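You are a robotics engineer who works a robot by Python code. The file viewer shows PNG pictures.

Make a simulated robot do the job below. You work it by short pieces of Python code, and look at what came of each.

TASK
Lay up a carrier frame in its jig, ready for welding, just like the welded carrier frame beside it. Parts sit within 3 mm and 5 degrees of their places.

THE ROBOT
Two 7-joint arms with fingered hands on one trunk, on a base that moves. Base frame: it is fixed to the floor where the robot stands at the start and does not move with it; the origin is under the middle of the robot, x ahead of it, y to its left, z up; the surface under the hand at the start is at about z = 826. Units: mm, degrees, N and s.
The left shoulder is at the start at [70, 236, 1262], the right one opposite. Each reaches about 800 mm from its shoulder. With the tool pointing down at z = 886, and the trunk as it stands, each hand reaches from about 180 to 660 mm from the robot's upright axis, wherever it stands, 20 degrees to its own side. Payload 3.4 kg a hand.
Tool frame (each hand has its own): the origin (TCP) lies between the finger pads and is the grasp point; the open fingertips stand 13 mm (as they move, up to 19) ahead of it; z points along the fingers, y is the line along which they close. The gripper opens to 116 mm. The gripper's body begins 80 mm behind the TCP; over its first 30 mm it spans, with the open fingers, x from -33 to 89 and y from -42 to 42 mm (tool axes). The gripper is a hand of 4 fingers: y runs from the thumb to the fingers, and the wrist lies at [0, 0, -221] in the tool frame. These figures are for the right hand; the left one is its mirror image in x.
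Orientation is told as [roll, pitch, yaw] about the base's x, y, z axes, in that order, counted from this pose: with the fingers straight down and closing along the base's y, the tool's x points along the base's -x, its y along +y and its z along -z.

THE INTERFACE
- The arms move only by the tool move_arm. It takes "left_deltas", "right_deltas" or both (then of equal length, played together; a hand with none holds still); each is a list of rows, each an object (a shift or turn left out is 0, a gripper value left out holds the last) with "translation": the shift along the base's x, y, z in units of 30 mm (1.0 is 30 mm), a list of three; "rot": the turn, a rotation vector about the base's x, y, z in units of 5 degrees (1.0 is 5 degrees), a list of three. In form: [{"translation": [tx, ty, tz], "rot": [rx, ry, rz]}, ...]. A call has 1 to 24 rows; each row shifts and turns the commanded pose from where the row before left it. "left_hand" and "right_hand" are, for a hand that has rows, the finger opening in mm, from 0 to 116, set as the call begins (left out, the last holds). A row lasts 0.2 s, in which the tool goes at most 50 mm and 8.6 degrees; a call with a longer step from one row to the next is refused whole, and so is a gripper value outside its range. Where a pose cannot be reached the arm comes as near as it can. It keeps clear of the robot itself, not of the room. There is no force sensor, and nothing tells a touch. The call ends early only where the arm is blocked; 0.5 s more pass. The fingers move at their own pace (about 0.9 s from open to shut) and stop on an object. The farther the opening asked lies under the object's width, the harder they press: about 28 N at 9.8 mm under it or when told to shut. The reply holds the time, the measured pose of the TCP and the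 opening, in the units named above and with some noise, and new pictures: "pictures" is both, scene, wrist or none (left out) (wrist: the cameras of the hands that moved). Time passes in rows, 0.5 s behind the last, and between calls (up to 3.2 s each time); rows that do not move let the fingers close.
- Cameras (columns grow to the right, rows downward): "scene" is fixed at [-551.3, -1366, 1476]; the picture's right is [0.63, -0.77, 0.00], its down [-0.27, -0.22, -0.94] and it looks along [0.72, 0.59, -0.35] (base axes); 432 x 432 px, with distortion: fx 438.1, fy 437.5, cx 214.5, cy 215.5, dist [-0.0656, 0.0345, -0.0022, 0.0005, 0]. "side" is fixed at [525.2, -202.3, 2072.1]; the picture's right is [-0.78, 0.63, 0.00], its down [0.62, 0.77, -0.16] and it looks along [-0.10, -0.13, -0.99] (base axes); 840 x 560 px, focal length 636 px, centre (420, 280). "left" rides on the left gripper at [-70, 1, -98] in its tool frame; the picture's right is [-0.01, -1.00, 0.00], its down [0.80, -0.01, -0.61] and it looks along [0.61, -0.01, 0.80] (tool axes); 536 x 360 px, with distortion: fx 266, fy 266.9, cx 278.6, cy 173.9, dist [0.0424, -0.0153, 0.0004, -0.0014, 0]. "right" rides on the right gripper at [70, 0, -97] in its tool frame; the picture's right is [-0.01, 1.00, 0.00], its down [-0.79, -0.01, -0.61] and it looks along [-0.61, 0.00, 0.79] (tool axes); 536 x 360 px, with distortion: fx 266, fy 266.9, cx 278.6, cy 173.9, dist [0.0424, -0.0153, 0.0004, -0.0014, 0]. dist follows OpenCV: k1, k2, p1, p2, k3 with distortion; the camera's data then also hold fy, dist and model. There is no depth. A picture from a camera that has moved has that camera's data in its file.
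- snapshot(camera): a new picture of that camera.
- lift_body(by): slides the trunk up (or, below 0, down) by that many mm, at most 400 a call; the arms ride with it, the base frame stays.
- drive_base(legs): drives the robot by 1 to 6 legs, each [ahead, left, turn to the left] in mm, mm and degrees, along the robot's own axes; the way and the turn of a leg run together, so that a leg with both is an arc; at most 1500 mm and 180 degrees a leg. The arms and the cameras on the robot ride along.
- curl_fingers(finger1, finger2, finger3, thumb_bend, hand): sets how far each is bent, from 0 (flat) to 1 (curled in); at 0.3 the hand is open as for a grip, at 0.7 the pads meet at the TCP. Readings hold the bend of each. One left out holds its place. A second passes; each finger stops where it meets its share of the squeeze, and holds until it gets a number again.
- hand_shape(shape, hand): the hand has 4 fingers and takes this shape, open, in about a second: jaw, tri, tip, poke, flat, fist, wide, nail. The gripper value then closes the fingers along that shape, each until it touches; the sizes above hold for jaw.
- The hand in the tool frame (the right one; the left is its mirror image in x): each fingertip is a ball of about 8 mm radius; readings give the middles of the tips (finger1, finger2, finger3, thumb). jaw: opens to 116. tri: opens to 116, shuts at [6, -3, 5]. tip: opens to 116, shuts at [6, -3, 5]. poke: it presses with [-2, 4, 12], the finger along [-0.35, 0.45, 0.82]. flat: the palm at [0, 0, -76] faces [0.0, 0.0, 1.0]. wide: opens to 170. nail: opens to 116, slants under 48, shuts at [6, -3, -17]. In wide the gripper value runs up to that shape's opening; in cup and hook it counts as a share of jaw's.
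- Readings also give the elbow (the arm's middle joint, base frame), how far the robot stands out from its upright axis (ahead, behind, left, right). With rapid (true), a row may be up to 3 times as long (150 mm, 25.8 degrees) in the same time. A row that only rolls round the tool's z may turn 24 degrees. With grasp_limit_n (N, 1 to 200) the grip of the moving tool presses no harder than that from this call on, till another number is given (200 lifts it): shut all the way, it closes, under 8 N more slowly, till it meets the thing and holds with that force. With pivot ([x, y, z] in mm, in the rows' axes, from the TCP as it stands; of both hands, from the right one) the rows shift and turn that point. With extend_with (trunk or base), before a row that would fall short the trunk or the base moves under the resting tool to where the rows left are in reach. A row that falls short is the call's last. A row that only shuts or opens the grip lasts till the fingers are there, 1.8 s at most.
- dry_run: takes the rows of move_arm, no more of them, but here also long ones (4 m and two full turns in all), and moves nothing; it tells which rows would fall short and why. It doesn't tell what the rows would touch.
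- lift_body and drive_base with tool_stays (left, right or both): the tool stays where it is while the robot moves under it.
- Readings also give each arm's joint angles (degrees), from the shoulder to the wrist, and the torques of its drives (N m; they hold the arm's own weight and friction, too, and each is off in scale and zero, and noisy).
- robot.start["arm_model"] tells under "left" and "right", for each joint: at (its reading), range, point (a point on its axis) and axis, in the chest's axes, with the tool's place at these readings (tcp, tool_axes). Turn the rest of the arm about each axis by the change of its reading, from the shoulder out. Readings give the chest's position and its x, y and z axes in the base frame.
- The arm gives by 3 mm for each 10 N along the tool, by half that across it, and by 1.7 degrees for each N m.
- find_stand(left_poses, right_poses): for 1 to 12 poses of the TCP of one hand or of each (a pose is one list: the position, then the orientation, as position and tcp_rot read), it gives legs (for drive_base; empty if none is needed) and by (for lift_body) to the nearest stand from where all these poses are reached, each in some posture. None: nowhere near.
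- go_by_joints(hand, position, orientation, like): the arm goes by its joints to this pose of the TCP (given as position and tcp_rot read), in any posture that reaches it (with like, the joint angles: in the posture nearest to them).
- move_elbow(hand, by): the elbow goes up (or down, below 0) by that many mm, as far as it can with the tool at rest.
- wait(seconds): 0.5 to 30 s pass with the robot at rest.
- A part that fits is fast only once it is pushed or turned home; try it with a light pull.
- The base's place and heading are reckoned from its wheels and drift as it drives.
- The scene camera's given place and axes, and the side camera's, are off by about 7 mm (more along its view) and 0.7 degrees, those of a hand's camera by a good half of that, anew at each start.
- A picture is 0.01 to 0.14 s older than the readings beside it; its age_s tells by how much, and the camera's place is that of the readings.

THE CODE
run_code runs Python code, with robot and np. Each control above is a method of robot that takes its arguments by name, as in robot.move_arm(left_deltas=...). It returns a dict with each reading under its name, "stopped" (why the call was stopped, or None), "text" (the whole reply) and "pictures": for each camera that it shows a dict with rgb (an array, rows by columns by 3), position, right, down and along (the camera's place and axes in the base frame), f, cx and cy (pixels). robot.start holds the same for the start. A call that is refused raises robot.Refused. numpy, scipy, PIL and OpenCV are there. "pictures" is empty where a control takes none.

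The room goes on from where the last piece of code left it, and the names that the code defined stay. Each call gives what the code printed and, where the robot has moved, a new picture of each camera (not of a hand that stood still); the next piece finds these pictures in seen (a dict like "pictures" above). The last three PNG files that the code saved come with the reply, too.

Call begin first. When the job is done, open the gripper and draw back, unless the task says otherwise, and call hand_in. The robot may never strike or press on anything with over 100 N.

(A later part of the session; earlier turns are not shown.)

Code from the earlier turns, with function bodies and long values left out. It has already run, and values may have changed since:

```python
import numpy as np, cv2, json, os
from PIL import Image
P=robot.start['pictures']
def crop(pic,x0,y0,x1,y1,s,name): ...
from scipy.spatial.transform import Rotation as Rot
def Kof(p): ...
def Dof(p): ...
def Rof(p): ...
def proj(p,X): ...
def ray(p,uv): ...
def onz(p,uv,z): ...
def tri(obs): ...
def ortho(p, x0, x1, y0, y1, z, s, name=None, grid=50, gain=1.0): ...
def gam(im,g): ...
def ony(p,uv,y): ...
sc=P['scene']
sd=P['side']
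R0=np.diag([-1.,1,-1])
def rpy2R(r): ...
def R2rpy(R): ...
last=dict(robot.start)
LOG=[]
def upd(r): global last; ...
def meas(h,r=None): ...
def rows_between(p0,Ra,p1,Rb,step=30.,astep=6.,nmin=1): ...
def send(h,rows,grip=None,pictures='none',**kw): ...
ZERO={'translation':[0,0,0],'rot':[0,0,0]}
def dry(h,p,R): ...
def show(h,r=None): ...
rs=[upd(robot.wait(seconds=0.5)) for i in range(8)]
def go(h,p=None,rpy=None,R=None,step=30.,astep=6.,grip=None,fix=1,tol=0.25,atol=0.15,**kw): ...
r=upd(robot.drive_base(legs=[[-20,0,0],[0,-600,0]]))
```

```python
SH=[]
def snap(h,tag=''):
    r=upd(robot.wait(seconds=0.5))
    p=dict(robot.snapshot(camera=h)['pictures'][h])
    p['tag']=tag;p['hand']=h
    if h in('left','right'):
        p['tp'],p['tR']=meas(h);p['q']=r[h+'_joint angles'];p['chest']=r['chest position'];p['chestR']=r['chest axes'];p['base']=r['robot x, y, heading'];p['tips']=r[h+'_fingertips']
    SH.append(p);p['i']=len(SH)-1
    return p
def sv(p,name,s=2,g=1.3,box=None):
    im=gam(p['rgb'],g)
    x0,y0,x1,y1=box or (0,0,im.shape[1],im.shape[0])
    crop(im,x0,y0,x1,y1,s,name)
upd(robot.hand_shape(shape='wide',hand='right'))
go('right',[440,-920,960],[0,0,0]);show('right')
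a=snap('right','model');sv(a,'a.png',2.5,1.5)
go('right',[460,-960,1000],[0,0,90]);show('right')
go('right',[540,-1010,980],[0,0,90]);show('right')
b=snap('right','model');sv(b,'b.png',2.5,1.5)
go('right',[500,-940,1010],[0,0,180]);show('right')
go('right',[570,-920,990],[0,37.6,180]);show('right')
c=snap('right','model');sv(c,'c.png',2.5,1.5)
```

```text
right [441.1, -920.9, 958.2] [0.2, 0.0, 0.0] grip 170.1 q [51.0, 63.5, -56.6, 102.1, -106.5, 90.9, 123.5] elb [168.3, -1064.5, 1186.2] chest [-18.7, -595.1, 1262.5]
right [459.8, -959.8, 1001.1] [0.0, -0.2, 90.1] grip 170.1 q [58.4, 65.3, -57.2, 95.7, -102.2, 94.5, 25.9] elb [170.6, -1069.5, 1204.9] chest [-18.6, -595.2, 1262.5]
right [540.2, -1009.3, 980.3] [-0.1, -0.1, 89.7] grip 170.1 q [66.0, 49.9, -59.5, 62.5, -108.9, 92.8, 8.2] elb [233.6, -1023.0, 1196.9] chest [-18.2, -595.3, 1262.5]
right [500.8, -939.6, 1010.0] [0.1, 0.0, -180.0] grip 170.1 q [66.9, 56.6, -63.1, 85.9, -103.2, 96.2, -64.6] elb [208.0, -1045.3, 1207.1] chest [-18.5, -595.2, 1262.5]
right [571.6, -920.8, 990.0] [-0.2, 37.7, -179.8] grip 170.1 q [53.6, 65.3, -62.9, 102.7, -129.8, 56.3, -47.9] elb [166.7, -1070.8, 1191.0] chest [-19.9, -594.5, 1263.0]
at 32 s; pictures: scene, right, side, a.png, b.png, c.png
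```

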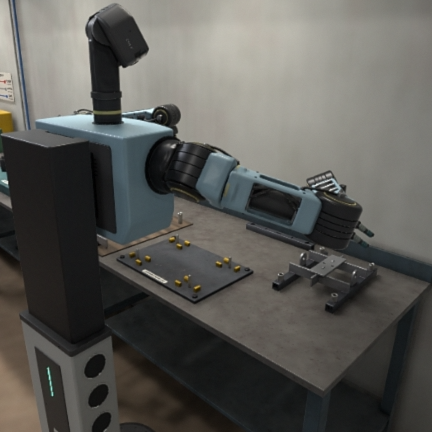

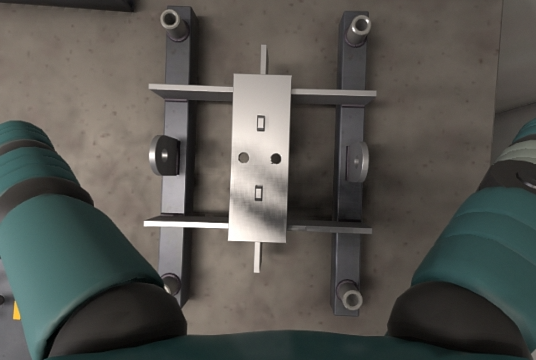

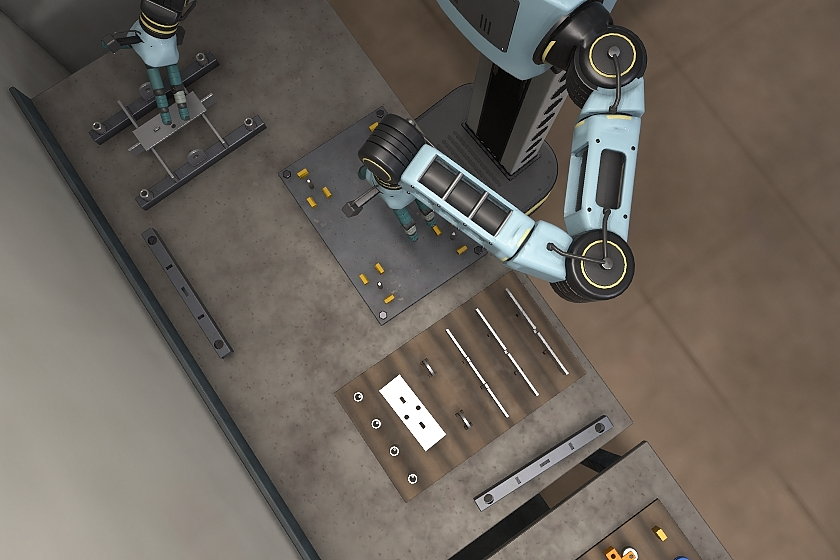

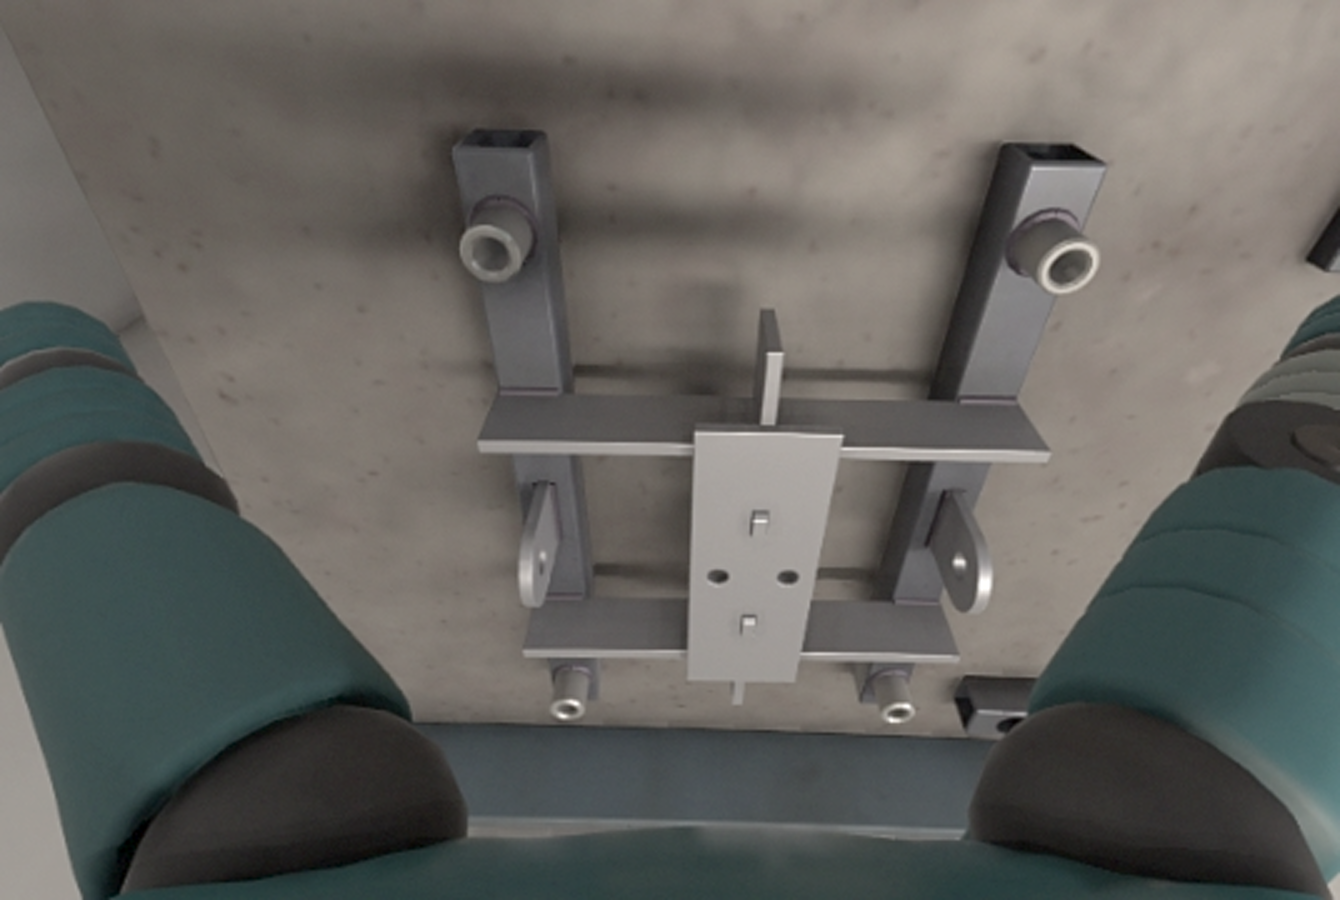

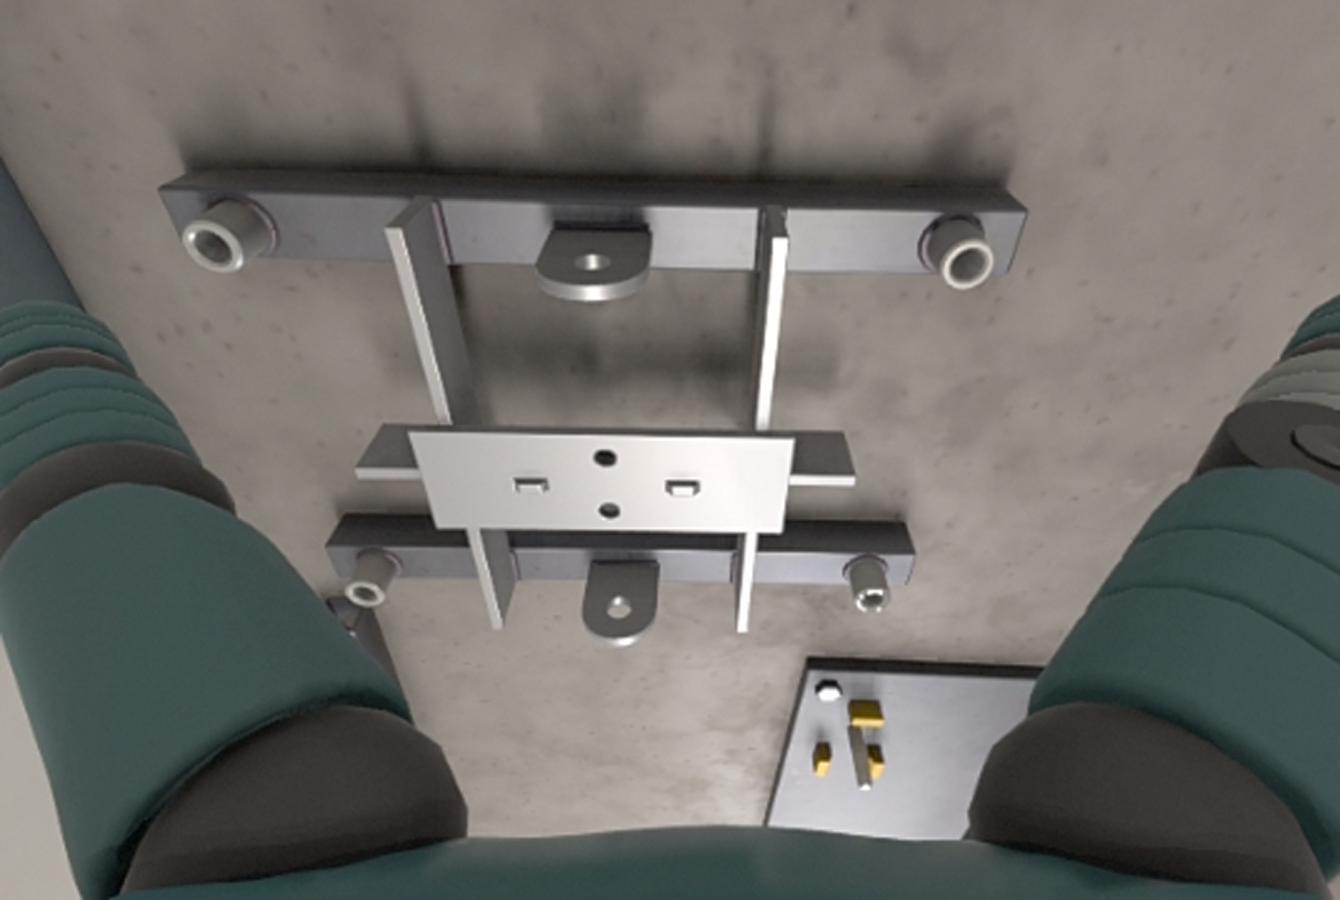

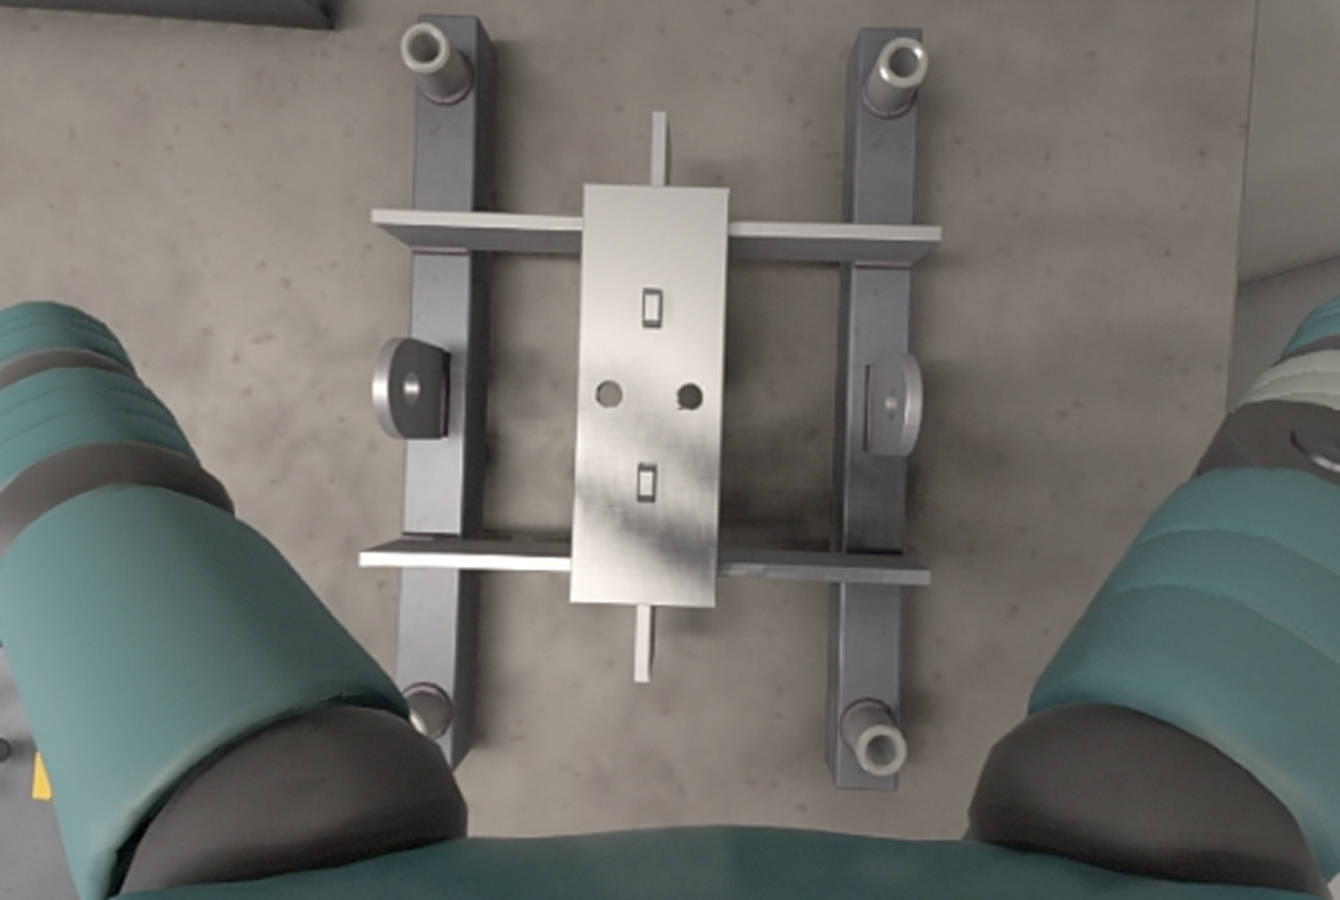

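```python
p0,Ra=meas('right');print(p0,R2rpy(Ra))
def stepd(h,d,rv=(0,0,0),n=1,**kw):
    return send(h,[{'translation':(np.array(d)/30/n).tolist(),'rot':(np.array(rv)/5/n).tolist()}]*n,**kw)
c=np.zeros(3)
for d in [(0,0,0),(0,0,0),(1,0,0),(1,0,0),(1,0,0),(-1,0,0),(-1,0,0),(-1,0,0),(0,1,0),(0,1,0),(0,1,0),(0,-1,0),(0,-1,0),(0,-1,0),(0,0,1),(0,0,1),(0,0,1),(0,0,-1),(0,0,-1),(0,0,-1),(0,0,30),(0,0,-30)]:
    r=stepd('right',d);c+=d
    p,R=meas('right');t=r['time_s']
    upd(robot.wait(seconds=1));p2,R2=meas('right')
    print(t,c,(p-p0).round(1),(p2-p0).round(1),last['right_tcp_rot'],last['chest position'])
```

```text
[ 571.8 -920.7  990.2] [  -0.2   37.9 -179.9]
32.2 [0. 0. 0.] [0. 0. 0.] [0. 0. 0.] [-0.2, 37.8, -180.0] [-19.9, -594.5, 1263.0]
33.5 [0. 0. 0.] [0. 0. 0.] [ 0.   0.  -0.1] [-0.2, 37.8, -180.0] [-19.9, -594.5, 1263.0]
34.9 [1. 0. 0.] [ 0.   0.  -0.1] [-0.6  0.4  0. ] [-0.2, 37.8, -180.0] [-19.9, -594.5, 1263.0]
36.5 [2. 0. 0.] [ 2.  -0.1 -1.5] [ 2.  -0.1 -1.5] [-0.2, 37.8, -180.0] [-19.9, -594.5, 1263.0]
37.8 [3. 0. 0.] [ 2.1 -0.1 -1.5] [3.1 0.3 0.3] [-0.2, 37.8, -180.0] [-19.9, -594.4, 1263.0]
39.2 [2. 0. 0.] [3.  0.2 0.3] [ 2.8 -0.1  0.4] [-0.2, 37.8, -180.0] [-19.9, -594.5, 1263.0]
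40.7 [1. 0. 0.] [ 2.3  0.1 -1.1] [ 2.2  0.1 -1.2] [-0.3, 37.8, -179.9] [-19.9, -594.5, 1263.0]
42.2 [0. 0. 0.] [-1.3 -0.4  0. ] [-1.3 -0.4  0. ] [-0.2, 37.8, -179.8] [-19.9, -594.5, 1263.0]
43.8 [0. 1. 0.] [-0.7  0.9 -0.7] [-0.7  1.1 -0.6] [-0.2, 37.8, -179.8] [-19.9, -594.5, 1263.0]
45.3 [0. 2. 0.] [-1.9  1.6 -1. ] [-1.9  1.9 -0.9] [-0.2, 37.8, -179.8] [-19.9, -594.4, 1263.0]
46.7 [0. 3. 0.] [-1.6  3.  -0.1] [-1.1  3.3  0.1] [-0.2, 37.8, -179.8] [-19.9, -594.4, 1263.0]
47.9 [0. 2. 0.] [-1.1  3.3  0.1] [-1.3  2.9  0.2] [-0.2, 37.8, -179.8] [-19.9, -594.4, 1263.0]
49.7 [0. 1. 0.] [0.2 0.6 0.2] [0.4 0.7 0.3] [-0.2, 37.8, -179.8] [-19.9, -594.4, 1263.0]
50.9 [0. 0. 0.] [0.3 0.6 0.3] [-1.5 -0.7  0.7] [-0.2, 37.8, -179.8] [-19.9, -594.5, 1263.0]
52.2 [0. 0. 1.] [-1.5 -0.7  0.7] [-1.5 -0.7  0.7] [-0.2, 37.8, -179.8] [-19.9, -594.5, 1263.0]
54.4 [0. 0. 2.] [-1.4  0.2  2. ] [-1.3  0.1  2. ] [-0.2, 37.9, -179.9] [-19.9, -594.5, 1263.0]
56.0 [0. 0. 3.] [0.2 0.4 2.5] [0.2 0.4 2.6] [-0.2, 37.9, -179.9] [-19.9, -594.5, 1263.0]
57.4 [0. 0. 2.] [-1.6 -0.1  2.8] [-0.7  1.   1.2] [-0.2, 37.8, -179.9] [-19.9, -594.5, 1263.0]
58.9 [0. 0. 1.] [-2.1  1.3  0.6] [-2.2  1.2  0.5] [-0.1, 37.8, -179.9] [-19.9, -594.5, 1263.0]
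60.2 [0. 0. 0.] [-2.2  1.3  0.4] [-1.8  1.5 -0.7] [-0.2, 37.9, -179.8] [-19.9, -594.5, 1263.0]
62.0 [ 0.  0. 30.] [-0.6  2.4 29.5] [-0.5  2.4 29.4] [-0.2, 37.9, -179.8] [-19.9, -594.5, 1263.0]
63.7 [0. 0. 0.] [-0.1 -0.5 -0.5] [-0.2 -0.3 -0.5] [-0.1, 37.8, -179.9] [-18.0, -595.9, 1262.6]
at 65 s; pictures: scene, side
```

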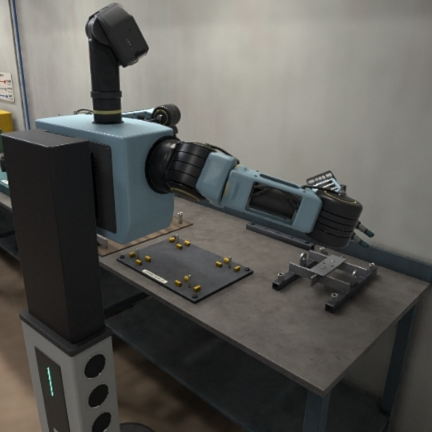

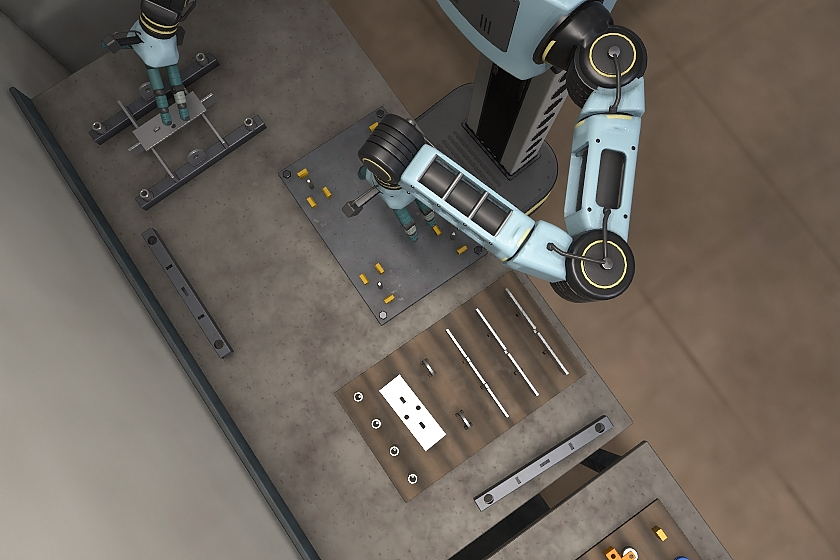

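```python
CMD={}
def resync(h):
    p,R=meas(h);CMD[h]=[p.copy(),R.copy()]
resync('left');resync('right')
def err(h):
    p,R=meas(h);return p-CMD[h][0],Rot.from_matrix(R@CMD[h][1].T).as_rotvec(degrees=True)
def go(h,p=None,rpy=None,R=None,step=30.,astep=6.,grip=None,hold=0,nmin=1,**kw):
    p0,Ra=CMD[h]
    if R is None: R=Ra if rpy is None else rpy2R(rpy)
    p=p0 if p is None else np.asarray(p,float)
    r=send(h,rows_between(p0,Ra,p,R,step,astep,nmin)+[ZERO]*hold,grip=grip,**kw)
    CMD[h]=[p.copy(),R.copy()]
    e,ea=err(h)
    if r.get('stopped') or np.linalg.norm(e)>8 or np.linalg.norm(ea)>3:
        print('!! off',e.round(1),ea.round(1),r.get('stopped'));print(r['text'][:600]);resync(h)
        raise RuntimeError('move fell short')
    return r
E=[]
for p,o in [([570,-920,1010],[0,20,180]),([530,-830,990],[0,10,240]),([500,-800,980],[0,-10,270]),([500,-900,1020],[0,0,180]),([470,-990,985],[0,0,60]),([400,-930,940],[0,-20,0]),([420,-850,950],[0,-10,-30])]:
    print(dry('right',p,rpy2R(o))[:60].replace('\n',' '))
    go('right',p,o);a=snap('right','model');E.append(np.r_[err('right')]);print(a['i'],E[-1].round(1),last['right_joint angles'])
print(np.mean(E,0).round(2))
def sheet(ps,name,cols=2,s=1.3,g=1.5):
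    ims=[cv2.resize(gam(p['rgb'],g),None,fx=s,fy=s,interpolation=cv2.INTER_CUBIC) for p in ps]
    for im,p in zip(ims,ps): cv2.putText(im,str(p.get('i','')),(5,20),0,.7,(255,255,0),2)
    while len(ims)%cols: ims.append(np.zeros_like(ims[0]))
    Image.fromarray(np.vstack([np.hstack(ims[i:i+cols]) for i in range(0,len(ims),cols)])).save(name)
sheet([SH[i] for i in (3,4,5,7)],'a.png');sv(SH[8],'b.png',2.5,1.6);sv(SH[9],'c.png',2.5,1.6)
```

```text
every row is in reach right fingertips at the last pose, as 
3 [-1.9  1.8  0.7  0.2  0.2  0.2] [65.0, 55.8, -63.4, 88.8, -113.6, 77.4, -60.4]
every row is in reach right fingertips at the last pose, as 
4 [-1.5  1.8 -0.9  0.   0.1 -0.1] [67.4, 47.2, -67.5, 85.9, -101.3, 85.1, -114.9]
every row is in reach right fingertips at the last pose, as 
5 [ 0.2  1.  -0.3 -0.1  0.1 -0. ] [73.5, 36.7, -78.5, 87.3, -109.9, 98.3, -131.4]
every row is in reach right fingertips at the last pose, as 
6 [-1.2  2.  -0.6  0.2  0.1 -0.1] [69.1, 53.0, -64.9, 88.4, -102.6, 97.5, -58.2]
every row is in reach right fingertips at the last pose, as 
7 [-2.2  0.3 -0.5 -0.  -0.4 -0.2] [57.3, 65.4, -57.8, 90.2, -103.2, 91.5, 50.8]
every row is in reach right fingertips at the last pose, as 
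8 [-1.3  3.  -0.4  0.1  0.1 -0.1] [37.4, 85.7, -59.4, 126.6, -121.5, 60.4, 137.9]
every row is in reach right fingertips at the last pose, as 
9 [-0.3  2.5 -0.4 -0.  -0.1  0. ] [47.4, 59.1, -59.8, 118.0, -121.8, 91.4, 172.3]
[-1.17  1.77 -0.34  0.05  0.01 -0.04]
at 87 s; pictures: scene, right, side, a.png, b.png, c.png
```

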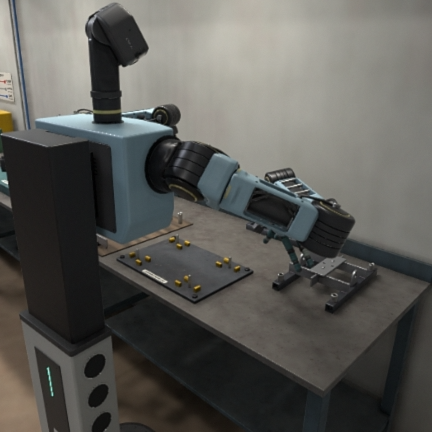

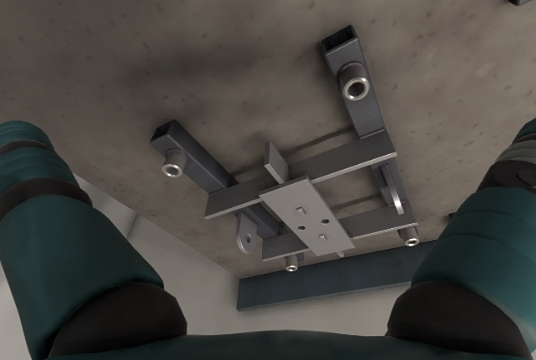

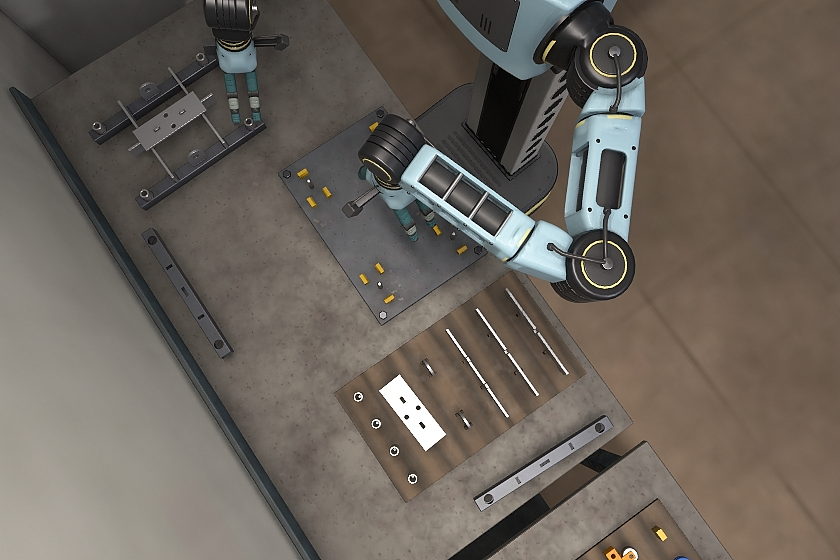

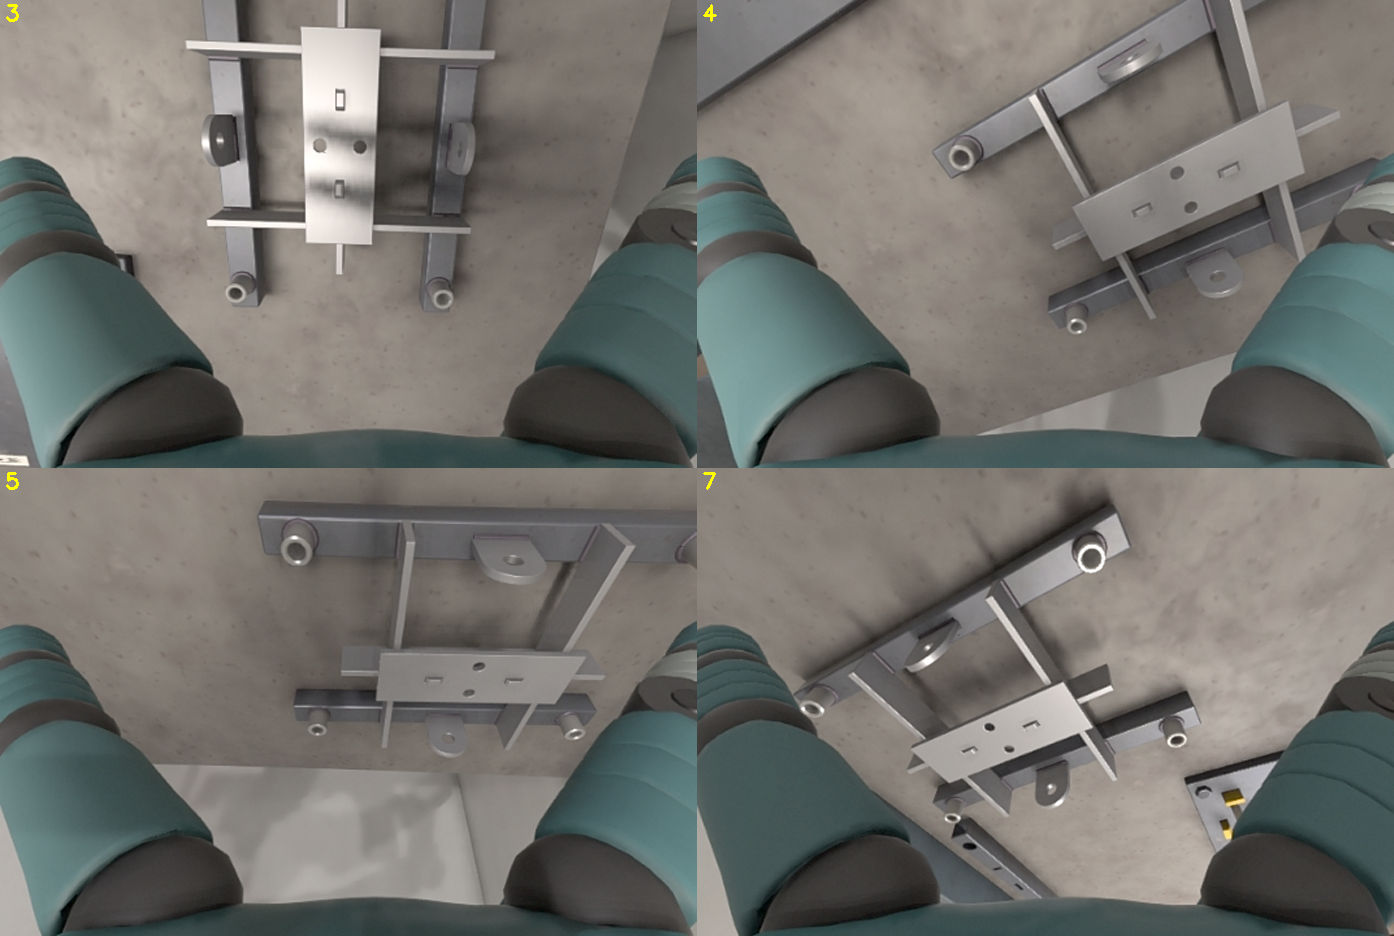

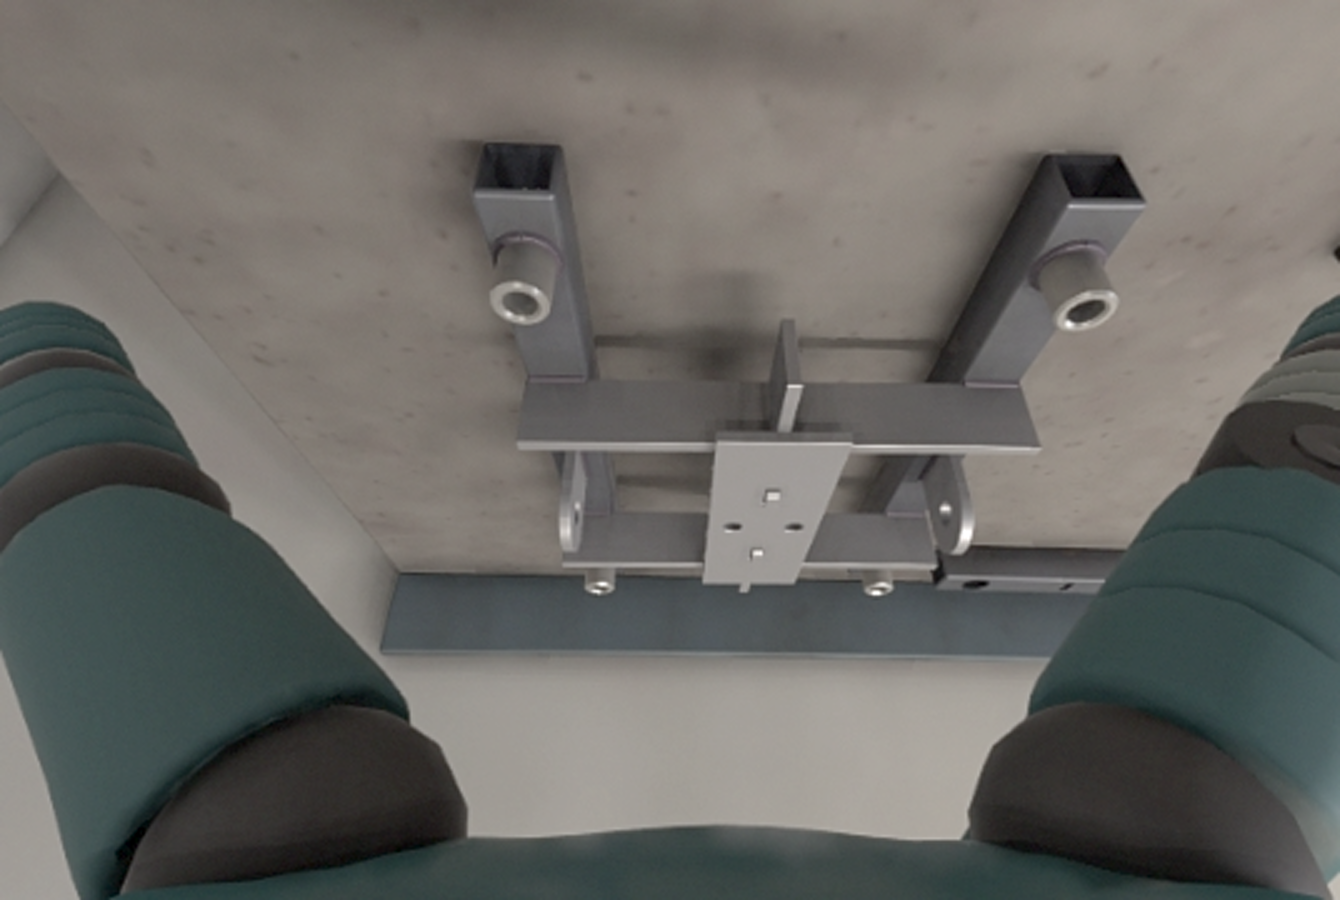

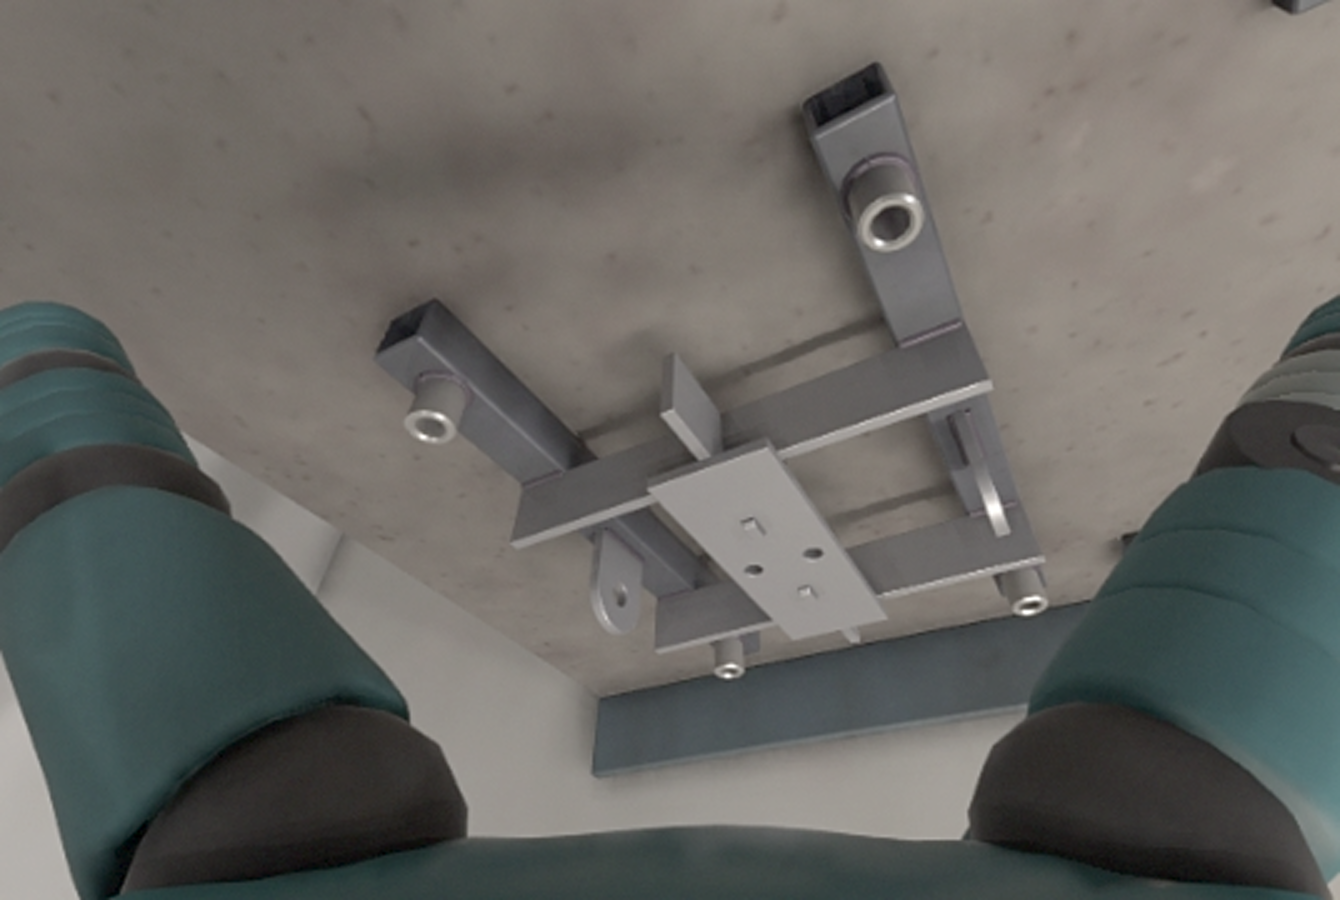

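```python
from scipy.optimize import least_squares
def U(x,y,s=2.5,o=(0,0)): return np.array([(x+.5)/s-.5+o[0],(y+.5)/s-.5+o[1]])
obs={0:dict(dn_=(696,432),dnp=(842,435),df_=(688,680),dfp=(797,682),h_=(718,577),hp=(788,577),bn_=(489,253),bnp=(1068,265),bf_=(568,709),bfp=(897,712),sn=(775,353),sf=(737,703),wn_=(479,445.5),wnp=(1049.5,457.5),wf_=(523,653),wfp=(958,658)),
1:dict(df_=(410,433),dn_=(795,439),dfp=(436,527),dnp=(784,532),h_=(605,458),hp=(609,511),bf_=(213,244),bn_=(966,264),bfp=(365,593),bnp=(871,598),wn_=(780,238),wnp=(743,631),wf_=(395,229),wfp=(497,628),sf=(357,472),sn=(854,480)),
2:dict(dfp=(585,184),df_=(729,188),dnp=(571,601),dn_=(715,606),hp=(609,394),h_=(690,396),bfp=(425,46),bf_=(903,61),bn_=(880,750),wfp=(372,216),wf_=(941,233),wnp=(360,559),wn_=(930,577),sf=(659,112),sn=(642,681)),
8:dict(dn_=(717,441),dnp=(852,443),df_=(703,583),dfp=(796,584),h_=(733,526),hp=(794,527),bn_=(520,302),bnp=(1086,310),bf_=(599,586),bfp=(878,587),wn_=(518,445),wnp=(1039,450),sn=(794,386)),
9:dict(dn_=(648,490),dnp=(769,445),df_=(791,640),dfp=(887,618),h_=(753,570),hp=(813,553),bn_=(430,426),bnp=(891,221),bf_=(729,670),bfp=(1029,603),wn_=(514,545),wnp=(991,384),wf_=(657,651),wfp=(1044,559),sn=(667,411))}
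# nominal mount
for i in range(10):
    p=SH[i];print(p['tR'].T@(p['position']-p['tp']),(Rof(p)@p['tR']).round(4).ravel())
MC={'right':np.zeros(6),'left':np.zeros(6)}
def corr(p,m=None):
    if m is None: m=MC[p['hand']]
    q=dict(p);R=Rof(p)
    q['position']=p['position']+R.T@m[:3]
    R2=Rot.from_rotvec(m[3:6],degrees=True).as_matrix()@R
    q['right'],q['down'],q['along']=R2
    return q
names=sorted({k for o in obs.values() for k in o})
X0=np.array([tri([(SH[i],U(*o[n])) for i,o in obs.items() if n in o])[0] for n in names])
def res(v):
    X=v[6:].reshape(-1,3);out=[]
    for i,o in obs.items():
        c=corr(SH[i],v[:6])
        out.append((proj(c,X[[names.index(n) for n in o]])-np.array([U(*o[n]) for n in o])).ravel())
    return np.concatenate(out+[v[:3]/10,v[3:6]/2])
v0=np.r_[np.zeros(6),X0.ravel()];print(np.sqrt(np.mean(res(v0)**2)))
s=least_squares(res,v0);print(np.sqrt(np.mean(s.fun**2)),s.x[:6].round(2))
X=s.x[6:].reshape(-1,3);XD=dict(zip(names,X))
cen=np.mean([XD[k] for k in('bn_','bnp','bf_','bfp')],0)
d=XD['bf_']+XD['bfp']-XD['bn_']-XD['bnp'];ang=np.degrees(np.arctan2(d[1],d[0]));print(cen,ang)
Rm=Rot.from_euler('z',ang,degrees=True).as_matrix()
for n in names: print(n,(Rm.T@(XD[n]-[cen[0],cen[1],0])).round(1))
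k=0
for i,o in obs.items():
    rr=s.fun[k:k+2*len(o)].reshape(-1,2);k+=2*len(o);print(i,rr.mean(0).round(2),rr.std(0).round(2))
MC['right']=s.x[:6].copy()
```

```text
[ 6.94000000e+01 -2.79103185e-02 -9.86001989e+01] [-1.110e-02  9.999e-01 -9.000e-04 -7.945e-01 -9.400e-03 -6.071e-01
 -6.071e-01 -6.000e-03  7.946e-01]
[ 71.23083739  -0.34318985 -97.02401777] [-9.200e-03  1.000e+00  4.000e-04 -7.963e-01 -7.100e-03 -6.049e-01
 -6.049e-01 -5.900e-03  7.963e-01]
[ 70.10801959   1.74994979 -97.88433616] [-8.900e-03  1.000e+00 -1.000e-04 -7.946e-01 -7.200e-03 -6.071e-01
 -6.071e-01 -5.300e-03  7.946e-01]
[ 70.34879965   2.81911363 -97.12177401] [-0.0108  0.9999 -0.0026 -0.7966 -0.0102 -0.6044 -0.6044 -0.0045  0.7967]
[ 68.06009118   2.16100832 -97.97379257] [-0.0084  1.     -0.     -0.7942 -0.0067 -0.6076 -0.6076 -0.005   0.7942]
[ 69.57774056  -0.87019072 -97.51138799] [-8.800e-03  1.000e+00 -5.000e-04 -7.937e-01 -7.300e-03 -6.082e-01
 -6.082e-01 -5.000e-03  7.938e-01]
[ 7.15299611e+01  3.30348975e-02 -9.79257043e+01] [-0.0075  1.      0.0017 -0.7949 -0.0049 -0.6067 -0.6067 -0.0059  0.7949]
[ 69.44261923  -1.25377637 -96.63659079] [-0.0061  1.     -0.0016 -0.7959 -0.0058 -0.6055 -0.6055 -0.0024  0.7959]
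[ 69.02031836   0.09936294 -97.83499262] [-7.500e-03  1.000e+00  2.000e-04 -7.953e-01 -5.800e-03 -6.062e-01
 -6.062e-01 -4.700e-03  7.953e-01]
[ 68.53910328  -0.2403305  -97.73404506] [-7.700e-03  1.000e+00 -6.000e-04 -7.940e-01 -6.500e-03 -6.079e-01
 -6.079e-01 -4.200e-03  7.940e-01]
1.8898472933683572
0.5455237680211735 [-0.63  2.36  9.86  0.18  0.32 -0.28]
[ 579.80968335 -903.15643189  863.61377597] -2.4548070316153265
bf_ [120.9 -84.6 863.5]
bfp [120.8  84.6 863.5]
bn_ [-120.7  -84.7  863.7]
bnp [-121.    84.7  863.7]
df_ [ 68.3 -24.2 880.7]
dfp [ 68.9  23.9 880.4]
dn_ [-69.3 -23.9 879.9]
dnp [-69.5  23.9 879.6]
h_ [-2.000e-01 -1.360e+01  8.802e+02]
hp [-3.000e-01  1.340e+01  8.801e+02]
sf [ 9.570e+01 -1.000e-01  8.747e+02]
sn [-9.610e+01 -3.000e-01  8.748e+02]
wf_ [ 57.3 -96.2 875.2]
wfp [ 57.4  95.6 875. ]
wn_ [-57.8 -96.3 874.7]
wnp [-58.5  96.  875.3]
0 [0.62 0.23] [0.36 0.26]
1 [0.22 0.02] [0.41 0.27]
2 [-0.06  0.03] [0.41 0.3 ]
8 [-1.21 -0.12] [0.52 0.21]
9 [ 0.19 -0.2 ] [0.29 0.26]
at 87 s; pictures: none, as the robot has not moved
```

```python
def rel(p,r,h='right'):
    tp,tR=meas(h,r);return (tR.T@(p['position']-tp)).round(1)
for tgt in ([440,-900,1000],[450,-920,980]):
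    r=go('right',tgt,[0,0,0],pictures='wrist');p=r['pictures']['right'];print('move',r['time_s'],r['right_position'],p['position'],rel(p,r),p['age_s'])
    s_=robot.snapshot(camera='right');p=s_['pictures']['right'];print(' snap',p['position'],p['age_s'])
    for i in range(3):
        r=upd(robot.wait(seconds=.5));s_=robot.snapshot(camera='right');p=s_['pictures']['right'];print(' wait',r['time_s'],r['right_position'],p['position'],rel(p,r),p['age_s'],r['chest position'])
    for i in range(3):
        r=send('right',[ZERO],pictures='wrist');p=r['pictures']['right'];print(' zero',r['time_s'],r['right_position'],p['position'],rel(p,r),p['age_s'],r['chest position'])
```

```text
move 88.6 [438.4, -898.3, 998.6] [ 369.2 -899.5 1097.6] [ 69.4  -1.  -98.9] 0.117
 snap [ 369.2 -899.5 1097.6] 0.117
 wait 89.1 [438.4, -898.3, 998.7] [ 369.5 -898.7 1097.6] [ 69.1  -0.5 -98.8] 0.124 [-17.7, -594.7, 1263.9]
 wait 89.6 [438.4, -898.2, 998.7] [ 369.4 -898.7 1097.6] [ 69.2  -0.6 -98.8] 0.132 [-17.7, -594.7, 1263.9]
 wait 90.1 [438.4, -898.2, 998.7] [ 369.4 -898.7 1097.6] [ 69.2  -0.6 -98.8] 0.106 [-17.7, -594.7, 1263.9]
 zero 90.3 [438.4, -898.3, 998.7] [ 369.4 -898.7 1097.6] [ 69.2  -0.5 -98.8] 0.125 [-17.7, -594.7, 1263.9]
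 zero 90.6 [438.4, -898.3, 998.7] [ 369.4 -898.7 1097.6] [ 69.2  -0.5 -98.8] 0.124 [-17.7, -594.7, 1263.9]
 zero 90.9 [438.4, -898.3, 998.7] [ 369.4 -898.7 1097.6] [ 69.2  -0.5 -98.8] 0.123 [-17.7, -594.7, 1263.9]
move 91.7 [449.1, -920.2, 978.5] [ 379.2 -920.1 1075.1] [ 70.2   0.2 -96.4] 0.102
 snap [ 379.2 -920.1 1075.1] 0.102
 wait 92.2 [449.1, -920.1, 978.6] [ 379.3 -919.9 1075.9] [ 70.    0.1 -97.2] 0.11 [-17.6, -594.8, 1263.9]
 wait 92.7 [449.0, -919.9, 978.7] [ 379.2 -919.8 1076. ] [ 70.    0.  -97.2] 0.118 [-17.7, -594.7, 1263.9]
 wait 93.2 [449.0, -919.9, 978.7] [ 379.2 -919.8 1076. ] [ 70.    0.  -97.2] 0.126 [-17.7, -594.7, 1263.9]
 zero 93.4 [449.1, -919.9, 978.7] [ 379.2 -919.8 1076. ] [ 70.1   0.  -97.2] 0.111 [-17.7, -594.7, 1263.9]
 zero 93.7 [449.0, -919.9, 978.7] [ 379.2 -919.7 1076. ] [ 70.    0.1 -97.2] 0.11 [-17.7, -594.7, 1263.9]
 zero 94.0 [449.0, -919.9, 978.7] [ 379.2 -919.7 1076. ] [ 70.    0.1 -97.2] 0.108 [-17.7, -594.7, 1263.9]
at 94 s; pictures: scene, right, side
```

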